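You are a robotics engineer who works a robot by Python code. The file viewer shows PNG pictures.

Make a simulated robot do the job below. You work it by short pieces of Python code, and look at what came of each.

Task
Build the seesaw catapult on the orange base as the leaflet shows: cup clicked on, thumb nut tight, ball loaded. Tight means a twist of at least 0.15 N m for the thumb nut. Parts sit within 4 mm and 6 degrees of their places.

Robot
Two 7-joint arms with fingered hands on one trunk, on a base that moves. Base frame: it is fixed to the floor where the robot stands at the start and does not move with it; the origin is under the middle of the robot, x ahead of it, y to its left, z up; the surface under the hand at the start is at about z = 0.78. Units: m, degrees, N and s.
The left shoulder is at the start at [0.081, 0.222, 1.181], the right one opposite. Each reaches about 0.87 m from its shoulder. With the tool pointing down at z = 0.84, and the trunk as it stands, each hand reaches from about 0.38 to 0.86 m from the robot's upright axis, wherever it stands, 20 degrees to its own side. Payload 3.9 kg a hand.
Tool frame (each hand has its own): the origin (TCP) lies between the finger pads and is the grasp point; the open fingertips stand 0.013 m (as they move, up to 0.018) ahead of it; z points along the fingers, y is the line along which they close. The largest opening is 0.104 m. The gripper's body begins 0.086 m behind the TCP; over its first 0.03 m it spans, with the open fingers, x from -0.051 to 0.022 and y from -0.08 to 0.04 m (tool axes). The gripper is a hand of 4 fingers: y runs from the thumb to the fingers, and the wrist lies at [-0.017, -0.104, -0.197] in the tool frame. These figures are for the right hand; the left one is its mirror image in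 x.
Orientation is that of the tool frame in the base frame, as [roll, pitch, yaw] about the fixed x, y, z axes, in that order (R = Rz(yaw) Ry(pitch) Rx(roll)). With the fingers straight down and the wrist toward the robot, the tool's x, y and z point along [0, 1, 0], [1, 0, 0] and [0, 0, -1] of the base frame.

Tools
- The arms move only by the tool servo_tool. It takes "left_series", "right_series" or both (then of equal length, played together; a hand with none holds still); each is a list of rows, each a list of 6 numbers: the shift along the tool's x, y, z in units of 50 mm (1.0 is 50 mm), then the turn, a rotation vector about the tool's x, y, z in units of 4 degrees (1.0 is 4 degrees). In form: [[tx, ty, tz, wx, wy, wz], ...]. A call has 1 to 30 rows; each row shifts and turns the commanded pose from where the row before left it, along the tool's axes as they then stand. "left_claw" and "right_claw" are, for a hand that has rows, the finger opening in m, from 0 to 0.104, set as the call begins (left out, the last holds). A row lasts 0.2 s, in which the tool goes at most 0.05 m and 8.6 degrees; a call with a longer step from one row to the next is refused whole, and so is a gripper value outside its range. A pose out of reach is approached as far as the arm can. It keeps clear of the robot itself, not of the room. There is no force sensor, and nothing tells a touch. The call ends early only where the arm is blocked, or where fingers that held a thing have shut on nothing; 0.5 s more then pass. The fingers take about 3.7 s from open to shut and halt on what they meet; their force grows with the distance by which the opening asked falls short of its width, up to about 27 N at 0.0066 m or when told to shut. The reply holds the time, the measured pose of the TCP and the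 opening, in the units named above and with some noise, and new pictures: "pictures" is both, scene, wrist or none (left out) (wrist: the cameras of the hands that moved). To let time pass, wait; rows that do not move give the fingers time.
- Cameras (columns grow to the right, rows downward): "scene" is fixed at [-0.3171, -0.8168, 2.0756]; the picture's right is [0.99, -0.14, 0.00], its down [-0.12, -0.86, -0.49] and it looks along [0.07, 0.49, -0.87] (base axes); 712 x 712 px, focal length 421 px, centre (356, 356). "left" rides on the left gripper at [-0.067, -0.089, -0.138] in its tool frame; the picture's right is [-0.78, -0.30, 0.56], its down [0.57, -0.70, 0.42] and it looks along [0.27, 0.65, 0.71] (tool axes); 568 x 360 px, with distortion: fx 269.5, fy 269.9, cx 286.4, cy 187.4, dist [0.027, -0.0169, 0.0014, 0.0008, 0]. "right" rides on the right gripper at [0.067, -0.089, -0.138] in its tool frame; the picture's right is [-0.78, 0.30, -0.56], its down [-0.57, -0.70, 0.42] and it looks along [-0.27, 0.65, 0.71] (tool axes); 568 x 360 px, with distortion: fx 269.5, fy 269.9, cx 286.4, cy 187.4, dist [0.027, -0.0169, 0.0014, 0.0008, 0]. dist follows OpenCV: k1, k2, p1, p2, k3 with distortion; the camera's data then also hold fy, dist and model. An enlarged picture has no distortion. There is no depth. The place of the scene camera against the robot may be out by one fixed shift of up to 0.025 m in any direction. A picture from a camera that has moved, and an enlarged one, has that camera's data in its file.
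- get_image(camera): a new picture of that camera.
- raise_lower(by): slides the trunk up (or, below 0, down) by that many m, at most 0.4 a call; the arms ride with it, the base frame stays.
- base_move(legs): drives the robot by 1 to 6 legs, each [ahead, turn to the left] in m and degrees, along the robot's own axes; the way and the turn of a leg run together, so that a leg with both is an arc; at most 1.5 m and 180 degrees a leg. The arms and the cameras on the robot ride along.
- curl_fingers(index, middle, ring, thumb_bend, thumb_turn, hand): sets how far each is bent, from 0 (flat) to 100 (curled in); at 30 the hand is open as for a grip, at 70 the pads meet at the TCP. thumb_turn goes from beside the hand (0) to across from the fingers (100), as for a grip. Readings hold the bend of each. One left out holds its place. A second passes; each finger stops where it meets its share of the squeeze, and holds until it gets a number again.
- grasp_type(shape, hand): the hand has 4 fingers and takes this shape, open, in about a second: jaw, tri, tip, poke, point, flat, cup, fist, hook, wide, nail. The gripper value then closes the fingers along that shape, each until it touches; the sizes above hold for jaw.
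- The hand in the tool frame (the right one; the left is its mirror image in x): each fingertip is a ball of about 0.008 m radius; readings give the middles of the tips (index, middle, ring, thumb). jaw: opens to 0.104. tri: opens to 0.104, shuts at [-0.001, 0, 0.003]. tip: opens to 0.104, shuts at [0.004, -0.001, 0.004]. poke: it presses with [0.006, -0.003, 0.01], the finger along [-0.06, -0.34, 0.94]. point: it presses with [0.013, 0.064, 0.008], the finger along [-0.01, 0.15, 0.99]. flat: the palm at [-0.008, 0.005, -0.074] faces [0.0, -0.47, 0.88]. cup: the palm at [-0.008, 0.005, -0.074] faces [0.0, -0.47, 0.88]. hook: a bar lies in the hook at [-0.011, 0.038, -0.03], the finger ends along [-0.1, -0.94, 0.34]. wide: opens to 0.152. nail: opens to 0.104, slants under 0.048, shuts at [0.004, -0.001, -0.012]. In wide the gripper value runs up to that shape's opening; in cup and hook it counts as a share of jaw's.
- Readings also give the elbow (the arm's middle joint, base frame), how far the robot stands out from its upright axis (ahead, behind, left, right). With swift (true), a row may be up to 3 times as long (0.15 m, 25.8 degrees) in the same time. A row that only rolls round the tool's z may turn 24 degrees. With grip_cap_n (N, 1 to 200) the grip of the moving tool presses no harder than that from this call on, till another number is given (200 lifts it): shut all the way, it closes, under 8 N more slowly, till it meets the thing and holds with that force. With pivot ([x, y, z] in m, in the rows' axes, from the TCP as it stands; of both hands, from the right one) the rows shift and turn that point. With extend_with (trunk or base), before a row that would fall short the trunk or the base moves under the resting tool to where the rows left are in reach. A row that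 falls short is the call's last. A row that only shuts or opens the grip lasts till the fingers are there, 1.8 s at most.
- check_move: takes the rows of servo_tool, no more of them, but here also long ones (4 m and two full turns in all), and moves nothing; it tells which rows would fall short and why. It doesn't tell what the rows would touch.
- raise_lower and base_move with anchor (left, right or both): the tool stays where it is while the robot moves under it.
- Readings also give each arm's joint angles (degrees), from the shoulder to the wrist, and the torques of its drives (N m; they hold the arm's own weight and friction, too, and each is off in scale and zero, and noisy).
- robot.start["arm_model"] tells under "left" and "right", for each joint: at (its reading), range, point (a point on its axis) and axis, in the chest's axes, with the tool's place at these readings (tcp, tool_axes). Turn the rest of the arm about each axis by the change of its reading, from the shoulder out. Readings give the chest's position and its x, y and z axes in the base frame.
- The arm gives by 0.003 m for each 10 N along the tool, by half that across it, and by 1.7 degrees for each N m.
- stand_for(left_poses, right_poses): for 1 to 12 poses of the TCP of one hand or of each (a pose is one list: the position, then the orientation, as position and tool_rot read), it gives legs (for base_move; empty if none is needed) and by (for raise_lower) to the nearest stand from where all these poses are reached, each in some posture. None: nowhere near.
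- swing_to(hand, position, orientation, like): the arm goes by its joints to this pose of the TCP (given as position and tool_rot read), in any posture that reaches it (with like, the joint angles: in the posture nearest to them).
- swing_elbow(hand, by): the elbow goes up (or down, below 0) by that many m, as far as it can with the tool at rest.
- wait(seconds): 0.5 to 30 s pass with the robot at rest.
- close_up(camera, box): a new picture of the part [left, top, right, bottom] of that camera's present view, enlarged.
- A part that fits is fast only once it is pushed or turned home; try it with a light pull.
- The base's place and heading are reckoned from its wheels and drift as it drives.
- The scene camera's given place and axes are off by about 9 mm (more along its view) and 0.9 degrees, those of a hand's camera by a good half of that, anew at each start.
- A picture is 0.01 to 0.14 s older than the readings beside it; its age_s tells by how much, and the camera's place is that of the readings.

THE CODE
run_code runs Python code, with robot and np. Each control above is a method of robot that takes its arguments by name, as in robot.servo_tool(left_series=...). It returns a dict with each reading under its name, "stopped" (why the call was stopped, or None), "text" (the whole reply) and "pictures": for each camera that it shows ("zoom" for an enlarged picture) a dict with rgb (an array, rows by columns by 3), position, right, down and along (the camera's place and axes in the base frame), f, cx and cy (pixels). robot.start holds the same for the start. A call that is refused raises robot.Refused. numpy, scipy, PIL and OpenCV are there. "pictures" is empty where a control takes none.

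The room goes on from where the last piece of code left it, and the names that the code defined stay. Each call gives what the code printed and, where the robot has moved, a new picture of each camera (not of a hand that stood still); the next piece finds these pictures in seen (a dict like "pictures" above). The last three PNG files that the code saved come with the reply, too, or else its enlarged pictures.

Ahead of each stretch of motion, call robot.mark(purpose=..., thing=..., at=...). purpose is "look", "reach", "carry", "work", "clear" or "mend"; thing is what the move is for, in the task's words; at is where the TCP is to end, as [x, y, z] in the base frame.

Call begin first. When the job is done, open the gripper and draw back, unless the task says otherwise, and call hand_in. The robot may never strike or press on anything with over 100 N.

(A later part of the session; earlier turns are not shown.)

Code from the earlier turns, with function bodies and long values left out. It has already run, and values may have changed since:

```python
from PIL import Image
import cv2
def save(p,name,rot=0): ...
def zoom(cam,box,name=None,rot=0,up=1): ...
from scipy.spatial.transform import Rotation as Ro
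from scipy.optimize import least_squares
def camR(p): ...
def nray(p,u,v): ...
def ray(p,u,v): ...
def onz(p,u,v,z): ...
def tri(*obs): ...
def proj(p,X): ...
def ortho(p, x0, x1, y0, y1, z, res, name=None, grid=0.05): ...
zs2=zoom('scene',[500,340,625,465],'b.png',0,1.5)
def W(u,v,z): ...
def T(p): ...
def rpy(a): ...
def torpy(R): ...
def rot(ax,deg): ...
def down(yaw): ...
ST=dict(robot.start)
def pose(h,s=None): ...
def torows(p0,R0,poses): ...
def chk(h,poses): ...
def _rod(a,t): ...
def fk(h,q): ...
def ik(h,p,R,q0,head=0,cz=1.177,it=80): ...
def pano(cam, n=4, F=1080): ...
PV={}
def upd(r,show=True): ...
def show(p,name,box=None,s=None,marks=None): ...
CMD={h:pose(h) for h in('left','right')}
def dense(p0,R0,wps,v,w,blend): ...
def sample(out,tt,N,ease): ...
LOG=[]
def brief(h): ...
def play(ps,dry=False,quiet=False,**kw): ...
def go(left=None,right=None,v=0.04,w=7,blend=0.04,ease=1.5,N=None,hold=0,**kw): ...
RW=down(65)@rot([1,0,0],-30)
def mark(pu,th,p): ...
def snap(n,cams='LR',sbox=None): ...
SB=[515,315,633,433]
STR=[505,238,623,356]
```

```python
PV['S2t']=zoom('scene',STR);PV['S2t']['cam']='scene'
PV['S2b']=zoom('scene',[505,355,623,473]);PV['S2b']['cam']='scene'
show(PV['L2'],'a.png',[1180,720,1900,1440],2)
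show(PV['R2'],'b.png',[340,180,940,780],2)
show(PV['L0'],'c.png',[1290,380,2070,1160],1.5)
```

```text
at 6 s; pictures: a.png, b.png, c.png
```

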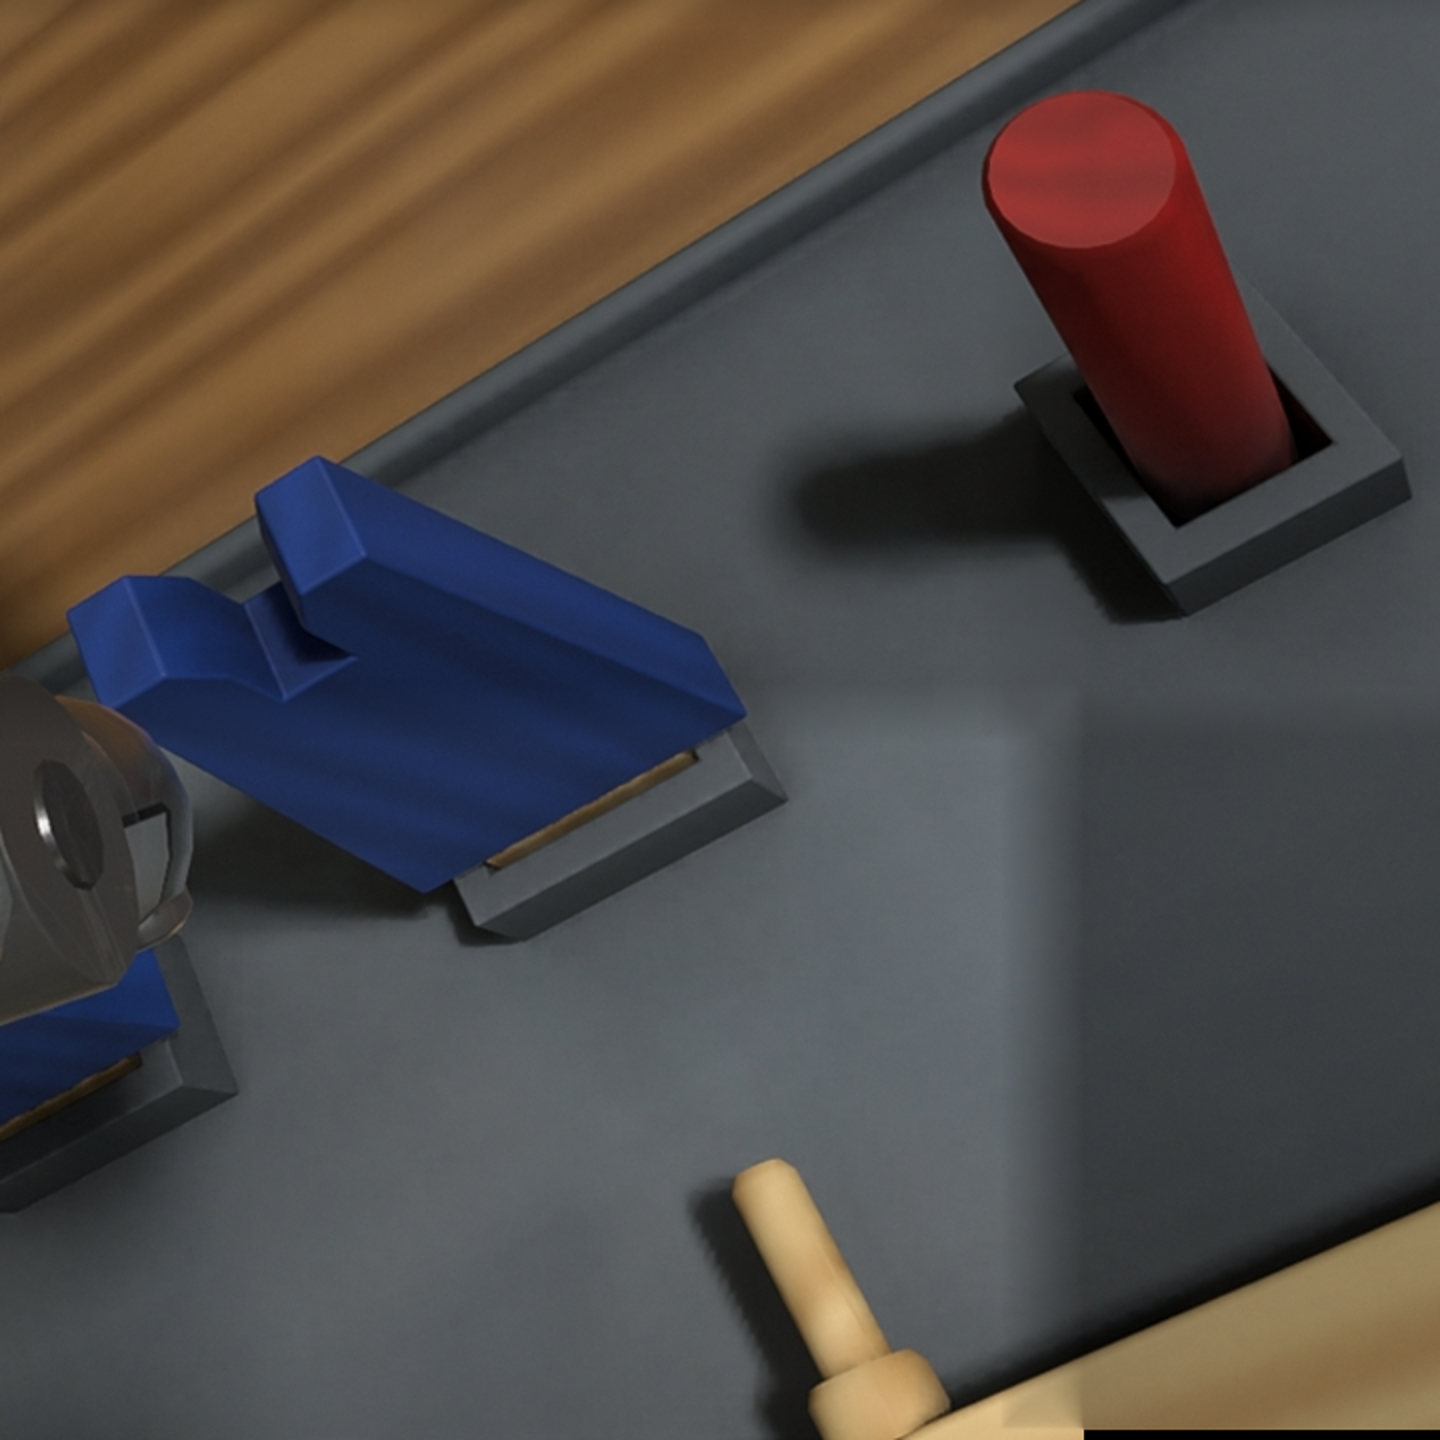

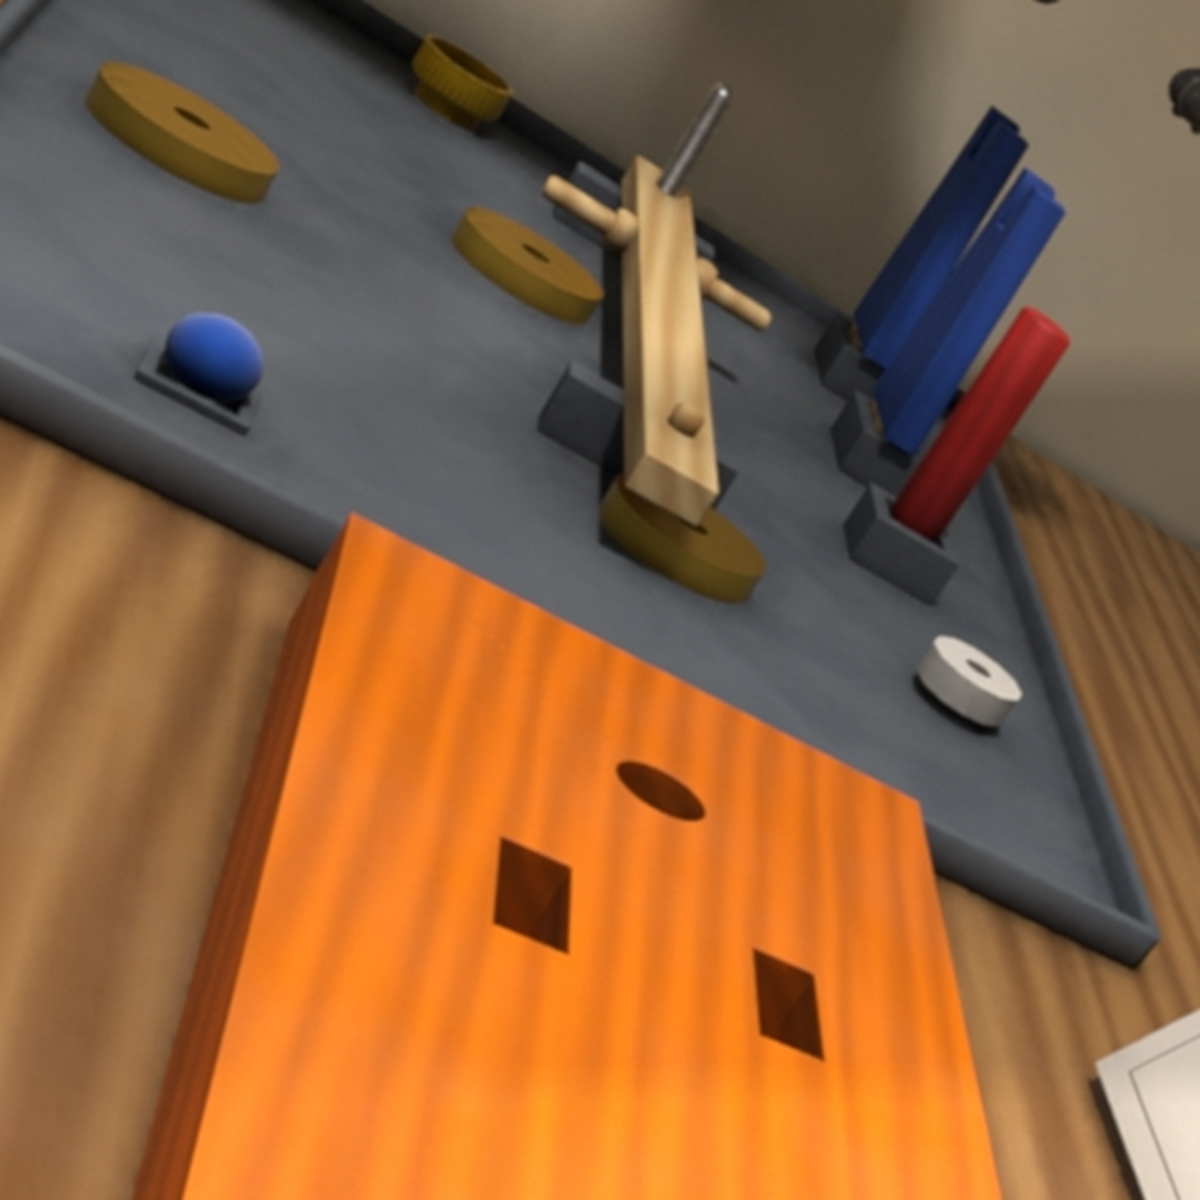

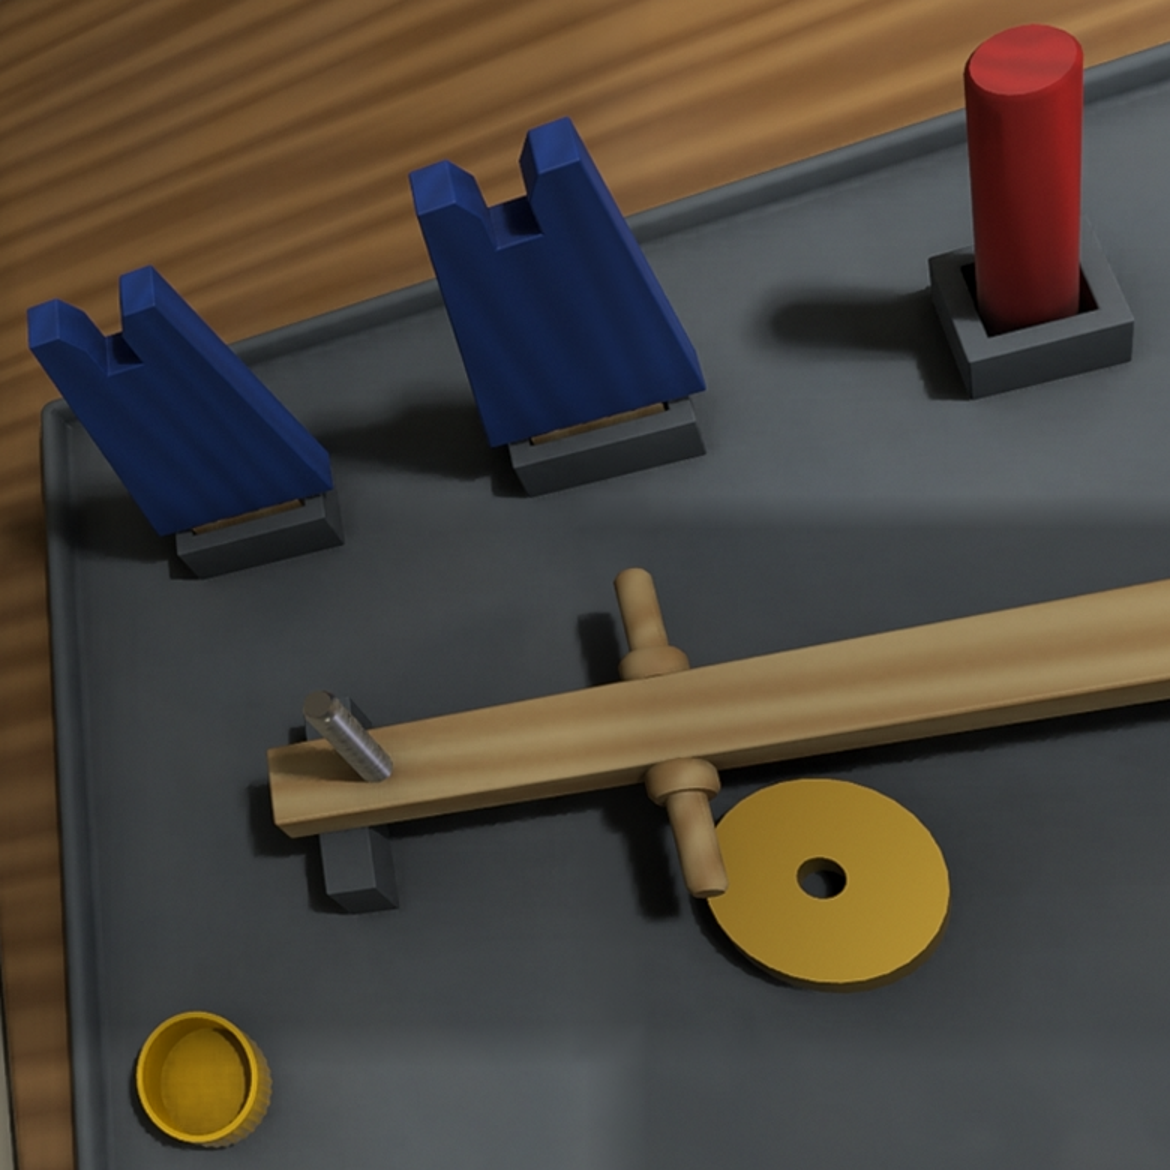

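```python
show(PV['L1'],'a.png',[1240,540,2160,1400],1.5)
show(PV['R1'],'b.png',[0,400,1200,1200],1)
show(PV['R0'],'c.png',[0,0,900,1440],1)
```

```text
at 6 s; pictures: a.png, b.png, c.png
```

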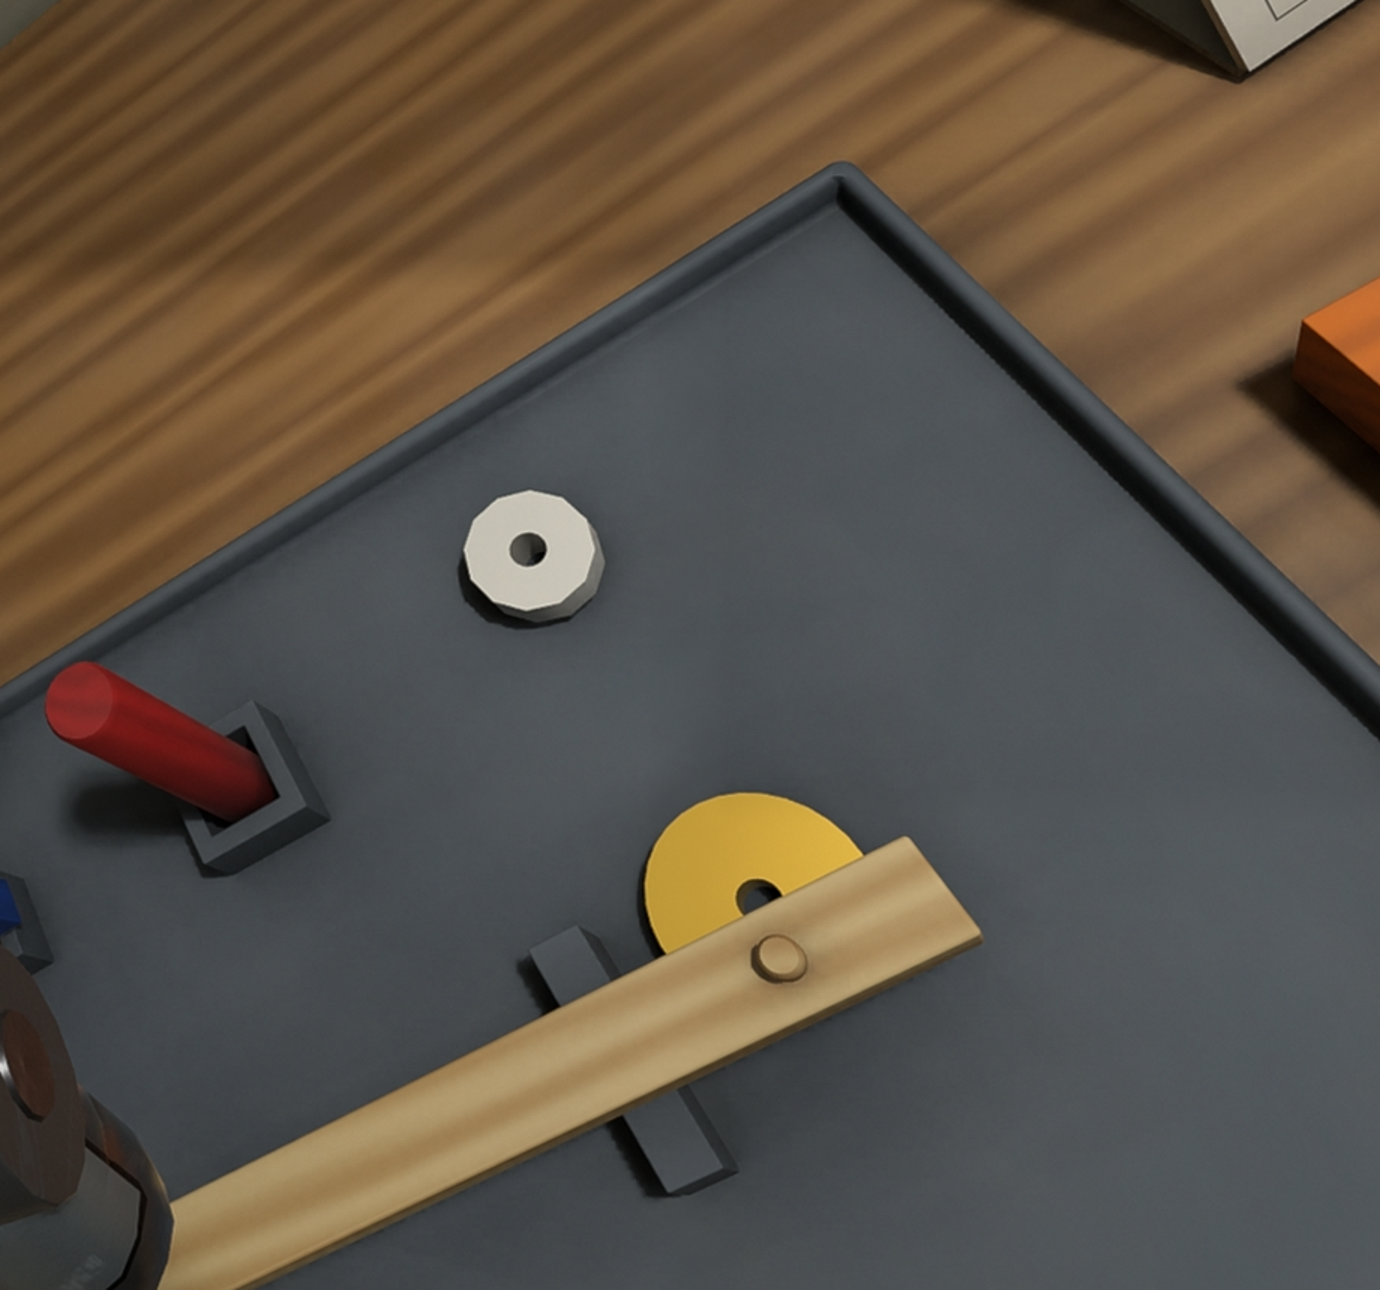

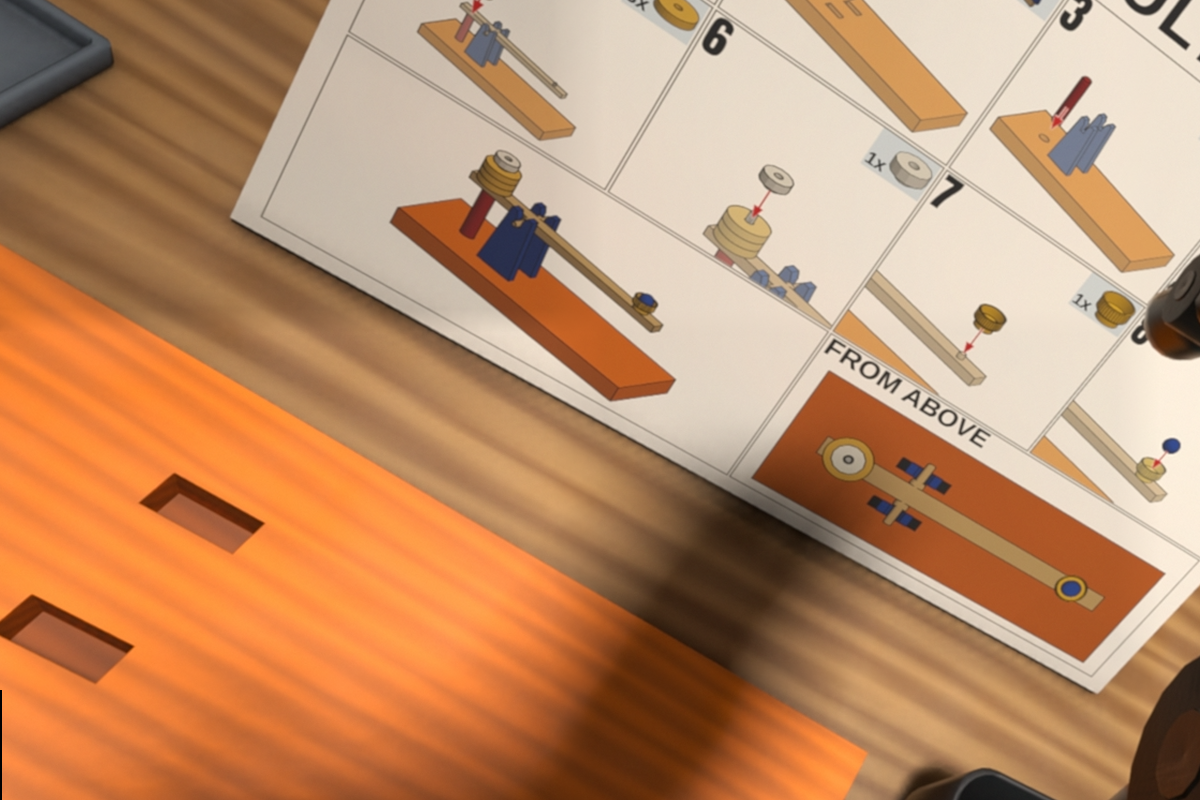

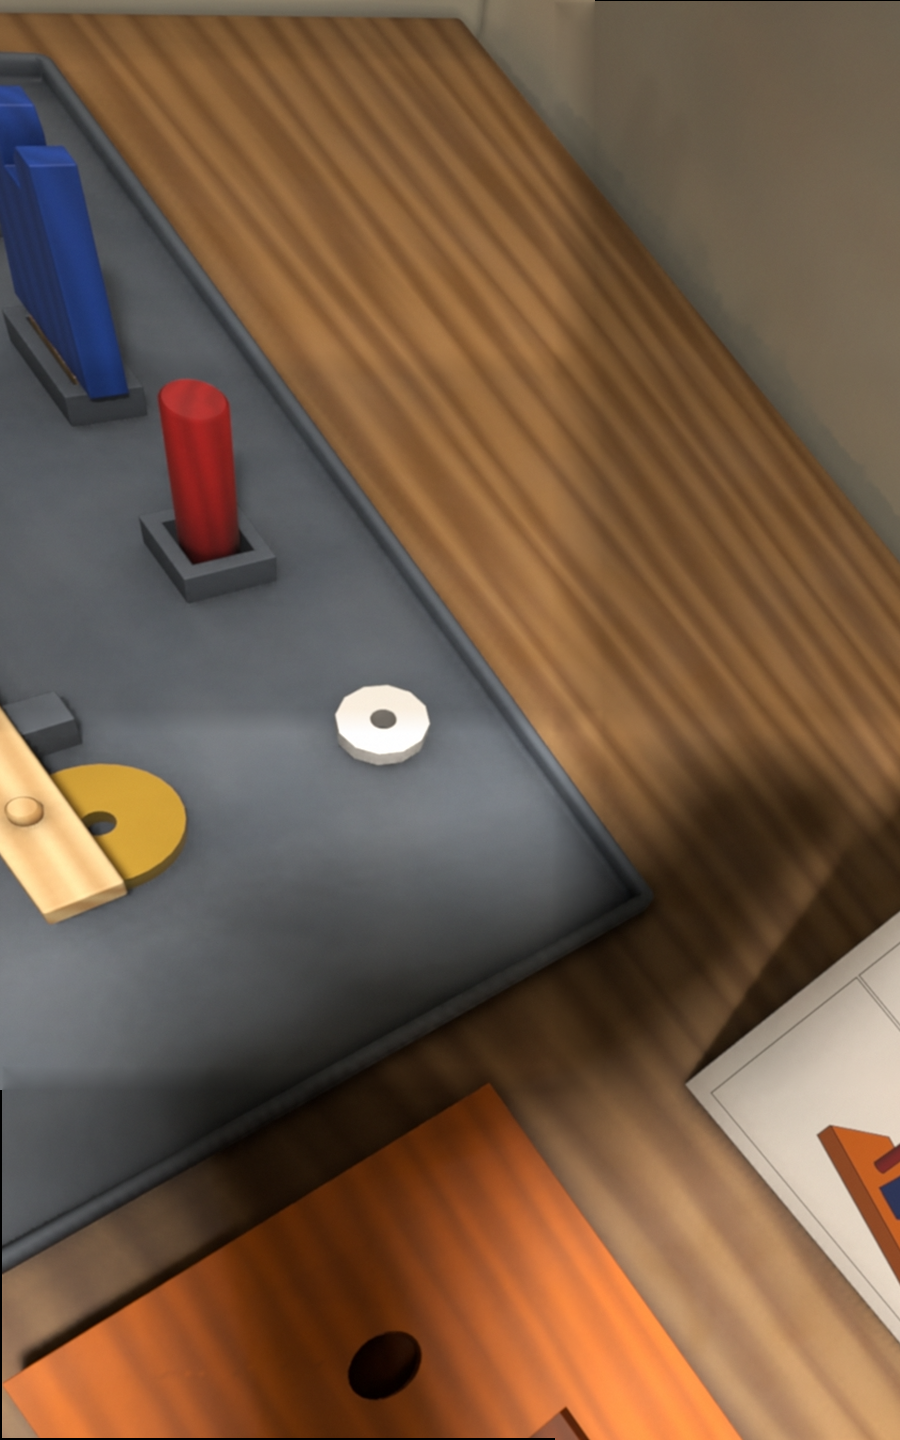

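```python
show(PV['S2t'],'a.png',[50,50,650,650],2)
show(PV['S2b'],'b.png',[100,0,700,712],1.5)
show(PV['R2'],'c.png',[200,1100,1000,1400],1.5)
```

```text
at 6 s; pictures: a.png, b.png, c.png
```

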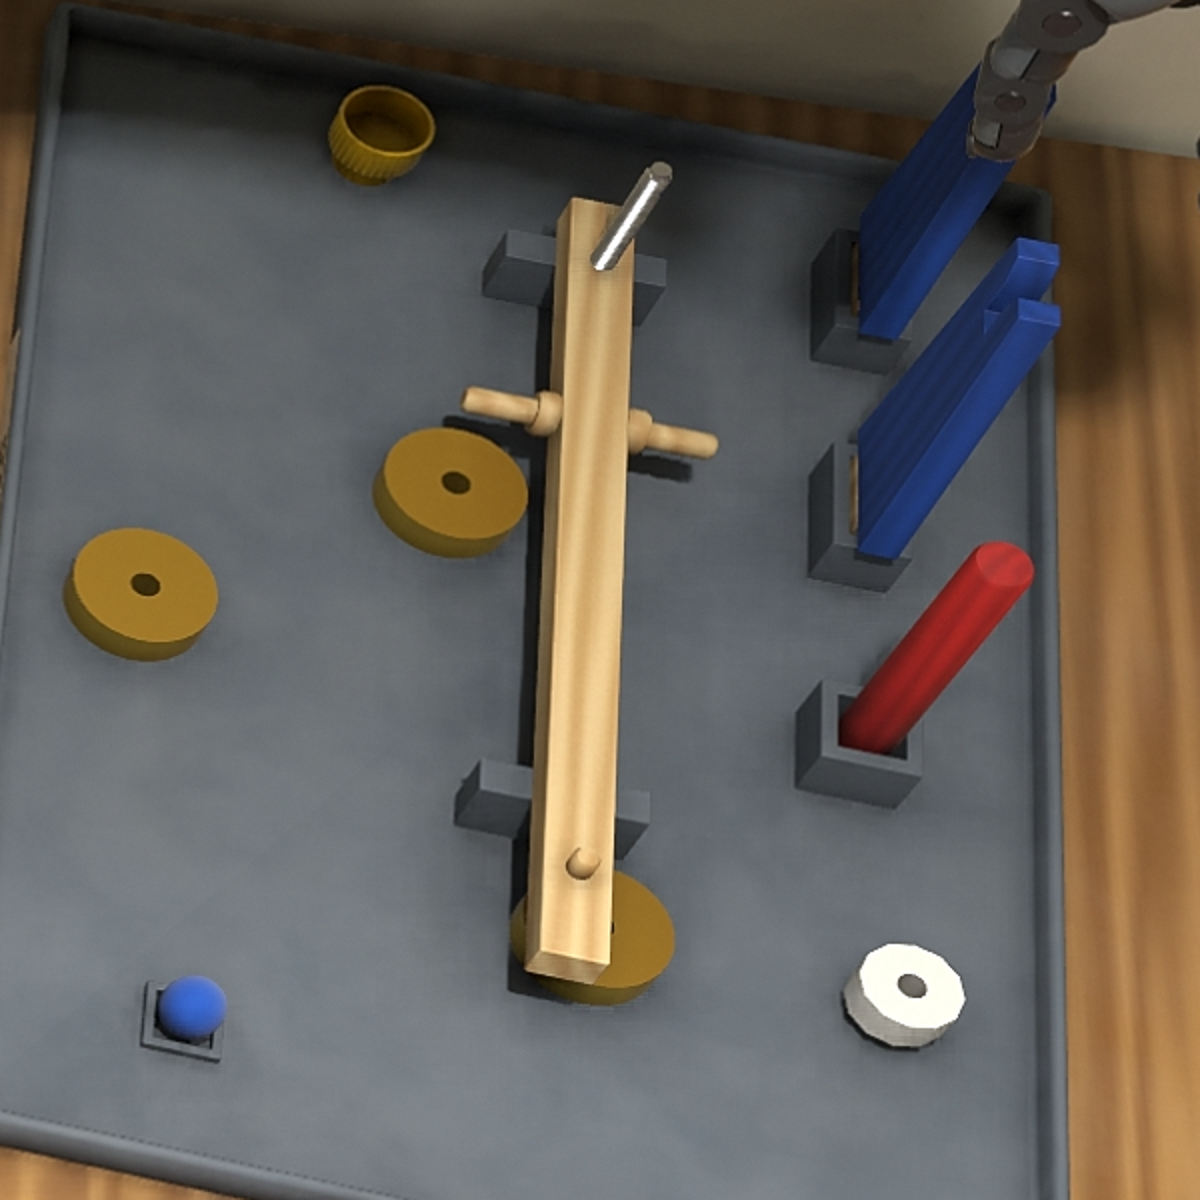

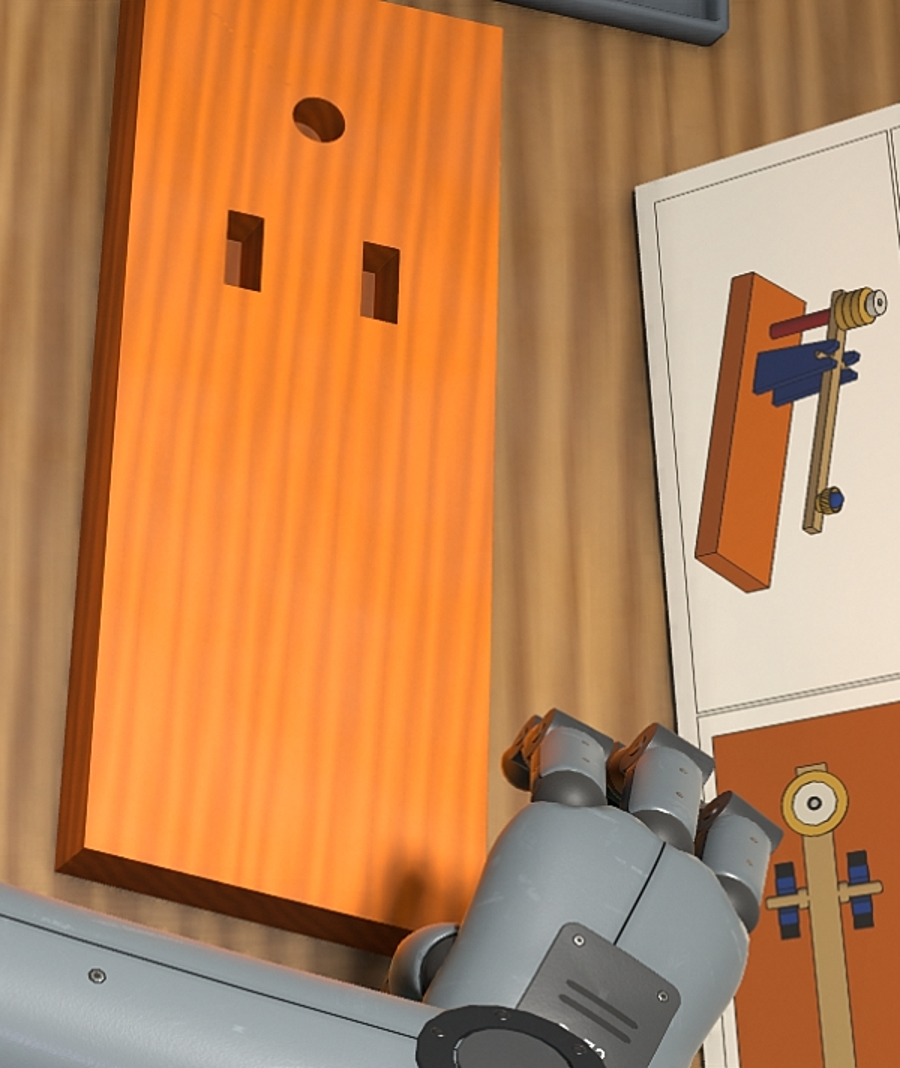

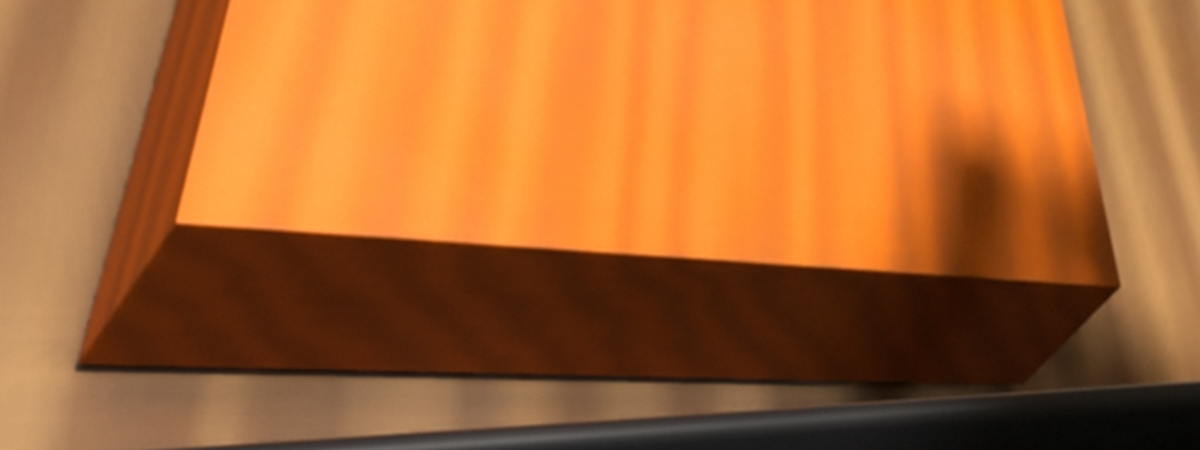

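```python
OBS={}
def ob(view,org,s,**pts):
    for k,(u,v) in pts.items():
        off=0 if PV[view]['cam']=='scene' or PV[view].get('z') else -0.5
        OBS[(view,k)]=(org[0]+(u+0.5)/s+off,org[1]+(v+0.5)/s+off)
PV['Sz2']=zs2;zs2['cam']='scene'
ob('L2',(1180,720),2,Afrt=(320,456),Anrt=(367,557),Aflt=(67,612),Anlt=(108,710),Annl=(283,699),Annr=(357,656),Anrs=(747,714),Anls=(424,893),Afrs=(704,637),hAnrt=(753,779),hAnrb=(788,799),hAnlt=(476,926),hBnrt=(185,1088),hBnrb=(238,1093),post=(1082,169),hPnrt=(1402,458),hPnrb=(1411,496),hPnlt=(1168,586),hPflt=(1015,386),hPinr=(1334,443),hPinl=(1178,527),hPifl=(1073,395))
ob('L2',(0,0),0.5,nut=(1057.3,339.8))
ob('R2',(340,180),2,bnl=(352,513),bfl=(919,801),hole=(661,791),sNnl=(500,836),sNfl=(571,867),sNfr=(569,955),sNnr=(494,922),sFnl=(753,948),sFfl=(814,975),sFfr=(824,1061),sFnr=(760,1034),lfi=(1130,1073),lfo=(1097,1064),nut=(978,668),w2=(192,117),w1=(536,253),ball=(214,357),stud=(722,91),post=(1048,325),bmnr=(645,455),bmfr=(718,494),Afrt=(1065,210),hPnrt=(871,523),hPfrt=(957,565))
ob('R2',(200,1100),1.5,bnr=(176,223),bfr=(1119,287),bnrb=(78,364))
ob('L0',(1290,380),1.5,Afrt=(568,117),Anrt=(580,161),Aflt=(409,172),Anlt=(417,214),Anrs=(706,389),Anls=(491,447),Annl=(497,249),Annr=(543,233),Bnrs=(332,487),hAnrb=(706,454),hAnrt=(696,421),hAnlt=(514,467),hBnrt=(327,517),hBnrb=(344,543),post=(1024,60),hPnrt=(1133,320),hPnrb=(1131,360),hPnlt=(969,362),hPflt=(929,258),hPinr=(1099,308),hPinl=(989,337),hPifl=(961,266),stud=(319,705),w1=(821,878),cup=(197,1077),bmnl=(276,823))
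ob('L0',(0,0),1,w2=(2245,1287))
ob('L1',(1240,540),1.5,nut=(528,549),post=(80,702),hPnrt=(308,806),hPnrb=(330,819),hPnlt=(203,864),hPfrt=(253,701),hPinr=(279,796),hPinl=(212,836),peg=(780,957),bmfr=(907,836),bmnr=(982,936),bfl=(1303,321),lfi=(1277,19),lfo=(1248,71),w3=(759,900),rRnl=(672,1192),rRnr=(724,1167))
ob('R1',(0,400),1,sFfl=(175,473),sFfr=(265,523),sFnr=(233,553),sFnl=(139,503),sNfl=(32,595),sNfr=(134,647),sNnr=(97,684),bfr=(867,753),lfi=(262,216),lfo=(231,217),faBL=(752,477),fan=(848,459))
ob('R0',(0,0),1,nut=(383,718),post=(194,399),peg=(24,809),bfl=(489,1083),bnl=(4,1385),hole=(384.5,1365),sFfl=(566,1408),lfi=(711,1094),lfo=(686,1084),bmfr=(125,888),bmnr=(48,916),Afrt=(76,163),Anrt=(29,167),hPnrt=(186,581),hPfrt=(275,558),Anrs=(91,399),Afrs=(128,394),w3=(99,823))
ob('S2',(0,0),1.5,bnl=(208,312),bfl=(562,391),hole=(378.5,481.5),sNnl=(288,571),sNfl=(324,579),sNfr=(320,654),sNnr=(284,646),sFnl=(423,603),sFfl=(459,611),sFfr=(457,686),sFnr=(420,678),lfi=(714,564),lfo=(695,549),nut=(668,118),ball=(129,134))
ob('S2b',(100,0),1.5,bnr=(85,848),bnrb=(55,870),faBL=(713,737),fan=(814,803))
ob('R2',(0,0),0.5,fan=(581.3,539),faBL=(525,528))
ob('S2t',(50,50),2,cup=(387,119),stud=(660,172),w1=(455.5,482.5),w2=(145.5,584.5),post=(1004,565),Afrt=(1061,323),Anrt=(1020,316),Aflt=(1058,244),Anlt=(1018,237),Anrs=(859,552),Afrs=(897,559),Bnrs=(859,333),bmnr=(540,951),bmfr=(609,965),bmnl=(572,197),hPnrt=(821,757),hPnrb=(795,787),hPfrt=(921,774),hAnrb=(808,577),hBnrb=(811,359),peg=(586,858),nut=(911.5,986),rRnl=(481,759),rRnr=(478,789))
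ob('Sz2',(0,0),1.5,bfr=(641,1023),bnr=(265,928))
MOUNT={c:np.zeros(7) for c in('left','right','scene')};VE={};PRE=np.zeros(3);PT={}
def rv(x): return Ro.from_rotvec(x).as_matrix()
def campose(view,M=None,E=None,pre=None):
    p=PV[view];M=(M or MOUNT)[p['cam']];E=VE if E is None else E;pre=PRE if pre is None else pre
    if '_R' not in p: p['_R']=camR(p)
    R=p['_R'];o=np.array(p['position'])+R@M[:3];R=R@rv(M[3:6])
    if p['cam']!='scene':
        e=E.get(view)
        if e is not None:
            t=np.array(p['st'][p['cam']+'_position']);D=rv(e[3:]);o=t+e[:3]+D@(o-t);R=D@R
        if view in('L0','R0'):
            D=rv([0,0,pre[2]]);o=D@o+[pre[0],pre[1],0];R=D@R
    return o,R,p['f']*(1+M[6])
def C(view):
    o,R,f=campose(view);p=PV[view]
    return dict(position=o,right=R[:,0],down=R[:,1],along=R[:,2],f=f,cx=p['cx'],cy=p['cy'],rgb=p['rgb'])
SAMEZ=[['bnl','bfl','bnr','bfr','hole','sNnl','sNfl','sNfr','sNnr','sFnl','sFfl','sFfr','sFnr'],['w1','w2','w3'],['hAnrb','hBnrb','hPnrb'],['hPnrt','hPnlt','hPflt','hPfrt','hPinr','hPinl','hPifl'],['hAnrt','hAnlt','hBnrt'],['bmnr','bmfr','bmnl']]
VERT=[('hPnrt','hPnrb'),('hAnrt','hAnrb'),('hBnrt','hBnrb'),('bnr','bnrb')]
def BA(verbose=True):
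    global PRE,COV
    from collections import Counter
    cnt=Counter(k for v,k in OBS);names=[k for k in cnt if cnt[k]>1]
    views=sorted({v for v,k in OBS});hv=[v for v in views if PV[v]['cam']!='scene']
    for k in names:
        if k not in PT: PT[k]=tri(*[(C(v),*OBS[(v,kk)]) for v,kk in OBS if kk==k])[0]
    x0=np.r_[MOUNT['left'],MOUNT['right'],MOUNT['scene'],PRE,np.concatenate([VE.get(v,np.zeros(6)) for v in hv]),np.concatenate([PT[k] for k in names])]
    ix={k:i for i,k in enumerate(names)}
    by={v:([k for vv,k in OBS if vv==v and k in ix]) for v in views}
    def un(x): return dict(left=x[:7],right=x[7:14],scene=x[14:21]),x[21:24],{v:x[24+6*i:30+6*i] for i,v in enumerate(hv)},x[24+6*len(hv):].reshape(-1,3)
    def res(x,det=False):
        M,pre,E,P=un(x);r=[];d={}
        for v in views:
            if not by[v]: continue
            o,R,f=campose(v,M,E,pre);c=(P[[ix[k] for k in by[v]]]-o)@R
            e=f*c[:,:2]/c[:,2:]+[PV[v]['cx'],PV[v]['cy']]-np.array([OBS[(v,k)] for k in by[v]]);d[v]=e
            e=e.ravel()/(0.4 if v[0]=='S' else 0.7);r.append(np.sign(e)*np.sqrt(8*(np.sqrt(1+e*e/4)-1)))
        if det: return d
        for c in M: r.append(M[c]/(np.array([.015]*3+[.016]*3+[.003]) if c=='scene' else np.array([.004]*3+[.008]*3+[.003])))
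        r.append(pre/[.003,.003,.008])
        for v in hv: r.append(E[v]/([.0005]*3+[.0012]*3))
        for g in SAMEZ:
            z=P[[ix[k] for k in g if k in ix],2];r.append((z-z.mean())/0.0001)
        for a,b in VERT: r.append((P[ix[a],:2]-P[ix[b],:2])/0.0001)
        return np.concatenate(r)
    s=least_squares(res,x0,x_scale=1e-3,diff_step=None,max_nfev=30);M,PRE,E,P=un(s.x);MOUNT.update(M);VE.update(E);PT.update({k:P[i] for k,i in ix.items()})
    sd=np.sqrt(np.diag(np.linalg.inv(s.jac.T@s.jac)));Ms,_,_,Ps=un(sd)
    print('cost',s.cost,'dof',len(s.fun)-len(s.x),'pre',PRE)
    for c in M: print(c,(M[c]*1000).round(1),'+-',(Ms[c]*1000).round(1))
    for v,e in res(s.x,True).items():
        print(v,'rms %.2f'%np.sqrt((e**2).mean()),[(k,x.round(1)) for k,x in zip(by[v],e) if np.linalg.norm(x)>1.8],(np.r_[T(E[v][:3]),T(E[v][3:])]*1000).round(1) if v in E else '')
    if verbose:
        for k in names: print(k,T(PT[k]),(Ps[ix[k]]*1000).round(1))
BA()
```

```text
cost 103.11995701599574 dof 217 pre [-0.0012 -0.0007 -0.0022]
left [  1.9   3.    4.  -10.    1.    3.4   3.2] +- [1.8 2.5 2.  2.  2.5 2.3 2.4]
right [ 2.8 -6.5 -4.8  2.3  1.9 -3.3  0.8] +- [2.5 1.3 1.6 2.3 2.  1.8 1.4]
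scene [-5.2 -7.  24.4 -8.7  5.6  4.6 -0.5] +- [3.2 3.1 5.1 1.3 1.9 2.8 2.7]
L0 rms 0.40 [] [-0.2  0.2  0.3  0.3  1.   0.6]
L1 rms 0.60 [('bmnr', array([ 0.1, -2.4]))] [ 0.3  0.1 -0.1  0.3  0.2  0.8]
L2 rms 0.39 [] [-0.2 -0.4 -0.3 -0.9 -0.7 -1.3]
R0 rms 0.98 [('bmfr', array([-0.3, -4.3])), ('bmnr', array([-2.1, -0.5]))] [ 0.2 -0.2 -0.1 -0.7  0.1 -0.8]
R1 rms 0.33 [] [ 0.1  0.1  0.5  0.3 -0.2  0.4]
R2 rms 0.62 [('hPnrt', array([ 3.1, -2. ]))] [-0.1  0.1 -0.3  0.1 -0.1  0.5]
S2 rms 0.27 [] 
S2b rms 0.34 [] 
S2t rms 0.32 [] 
Sz2 rms 0.21 [] 
Afrt [0.6148 0.2996 0.9055] [1.7 2.3 2.6]
Anrt [0.6035 0.2999 0.9048] [1.7 2.3 2.6]
Aflt [0.6154 0.3311 0.9051] [1.8 2.3 2.6]
Anlt [0.6042 0.3311 0.9047] [1.8 2.3 2.6]
Annl [0.604  0.3202 0.8849] [1.8 2.3 2.7]
Annr [0.6036 0.3107 0.8855] [1.7 2.3 2.7]
Anrs [0.6039 0.2907 0.8054] [1.6 2.2 2.6]
Anls [0.6044 0.3401 0.805 ] [1.8 2.3 2.8]
Afrs [0.6149 0.2902 0.8058] [1.6 2.2 2.6]
hAnrt [0.5977 0.2947 0.8021] [1.6 2.2 2.6]
hAnrb [0.5978 0.2947 0.7858] [1.6 2.2 2.6]
hAnlt [0.5984 0.3364 0.8021] [1.7 2.3 2.6]
hBnrt [0.5986 0.3844 0.8021] [1.8 2.5 2.6]
hBnrb [0.5986 0.3844 0.7859] [1.8 2.5 2.6]
post [0.6087 0.2255 0.8828] [1.5 2.1 2.5]
hPnrt [0.5939 0.2109 0.8023] [1.4 2.  2.6]
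hPnrb [0.5939 0.2109 0.7858] [1.4 2.  2.6]
hPnlt [0.5941 0.2404 0.8024] [1.5 2.1 2.6]
hPflt [0.6237 0.2401 0.8024] [1.5 2.1 2.6]
hPinr [0.599  0.2155 0.8024] [1.4 2.1 2.6]
hPinl [0.5992 0.2353 0.8024] [1.5 2.1 2.6]
hPifl [0.6191 0.2351 0.8024] [1.5 2.1 2.6]
nut [0.6205 0.134  0.8004] [1.2 1.9 2.6]
bnl [ 0.4459 -0.0083  0.8112] [1.  1.7 2.6]
bfl [ 0.5753 -0.0099  0.8112] [0.9 1.6 2.6]
hole [ 0.5097 -0.0663  0.8112] [0.9 1.6 2.6]
sNnl [ 0.4786 -0.1124  0.8112] [0.9 1.6 2.6]
sNfl [ 0.4914 -0.1127  0.8112] [0.8 1.5 2.6]
sNfr [ 0.4909 -0.1433  0.8112] [0.8 1.5 2.6]
sNnr [ 0.4783 -0.1434  0.8113] [0.8 1.5 2.6]
sFnl [ 0.5266 -0.1133  0.8112] [0.8 1.5 2.6]
sFfl [ 0.5392 -0.1136  0.8113] [0.8 1.5 2.6]
sFfr [ 0.5388 -0.144   0.8112] [0.8 1.5 2.6]
sFnr [ 0.5261 -0.1439  0.8112] [0.8 1.5 2.6]
lfi [ 0.6379 -0.0596  0.7935] [0.9 1.6 2.6]
lfo [ 0.6343 -0.0506  0.787 ] [0.9 1.6 2.6]
w2 [0.3946 0.2317 0.7952] [1.6 2.2 2.6]
w1 [0.4866 0.2965 0.7952] [1.6 2.3 2.6]
ball [0.4174 0.0772 0.795 ] [1.2 1.9 2.6]
stud [0.5206 0.3783 0.8584] [1.9 2.5 2.6]
bmnr [0.5078 0.1066 0.8162] [1.2 1.9 2.6]
bmfr [0.5272 0.1064 0.8163] [1.2 1.9 2.6]
hPfrt [0.623  0.2107 0.8024] [1.4 2.1 2.6]
bnr [ 0.4405 -0.3666  0.8112] [0.9 1.5 2.6]
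bfr [ 0.5695 -0.3683  0.8112] [0.8 1.4 2.6]
bnrb [ 0.4405 -0.3666  0.7833] [0.9 1.5 2.6]
Bnrs [0.6052 0.3807 0.8049] [1.9 2.5 2.7]
cup [0.4563 0.4336 0.8057] [2.  2.6 2.7]
bmnl [0.5113 0.4039 0.8163] [1.9 2.5 2.6]
peg [0.5178 0.1386 0.8224] [1.3 1.9 2.6]
w3 [0.5329 0.137  0.7953] [1.2 1.9 2.6]
rRnl [0.4933 0.1817 0.8052] [1.4 2.  2.6]
rRnr [0.4933 0.1708 0.8044] [1.4 2.  2.6]
faBL [ 0.6519 -0.2682  0.797 ] [0.8 1.4 2.6]
fan [ 0.6694 -0.2967  0.8257] [0.8 1.4 2.6]
at 6 s; pictures: none, as the robot has not moved
```

```python
def overlay(view,box,s,lines=(),name='a.png',gam=1,ret=False):
    c=C(view) if isinstance(view,str) else view;off=0.5 if (isinstance(view,str) and (PV[view]['cam']=='scene' or PV[view].get('z'))) else 0
    box=[int(b) for b in box]
    im=np.array(Image.fromarray(c['rgb'].astype('uint8')).crop(box).resize((int((box[2]-box[0])*s),int((box[3]-box[1])*s)),Image.BICUBIC))
    if gam!=1: im=(255*(im/255.)**gam).astype('uint8')
    for L in lines:
        uv=(proj(c,L)-off-box[:2]+0.5)*s-0.5
        if len(uv)==1: cv2.drawMarker(im,tuple(int(round(a)) for a in uv[0]),(0,255,0),0,14,1)
        else: cv2.polylines(im,[np.round(uv*16).astype('int32')],False,(0,255,0),1,cv2.LINE_AA,4)
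    if ret: return im
    Image.fromarray(im).save(name)
def circle(c,n,r,k=48):
    n=np.array(n,float);n/=np.linalg.norm(n);a=np.cross(n,[0.31,0.95,0.02]);a/=np.linalg.norm(a);b=np.cross(n,a);t=np.linspace(0,2*np.pi,k+1)
    return c+r*(np.outer(np.cos(t),a)+np.outer(np.sin(t),b))
def tcp(view):
    p,R=pose(PV[view]['cam'],PV[view]['st']);e=VE.get(view,np.zeros(6));return p+e[:3],rv(e[3:])@R
def tiplines(view,hv=None,r=0.008):
    hv=hv or view;p,R=tcp(hv);o=campose(view)[0];L=[]
    for t in PV[hv]['st'][PV[hv]['cam']+'_fingertips']:
        X=p+R@t;L+= [circle(X,X-o,r),X[None]]
    return L
overlay('L2',[900,620,1340,1260],2,tiplines('L2'),'a.png',0.7)
overlay('R2',[960,700,1400,1340],2,tiplines('R2'),'b.png',0.7)
overlay('R2',[800,40,1060,280],4,tiplines('R2','L2'),'c.png',0.7)
```

```text
at 6 s; pictures: a.png, b.png, c.png
```

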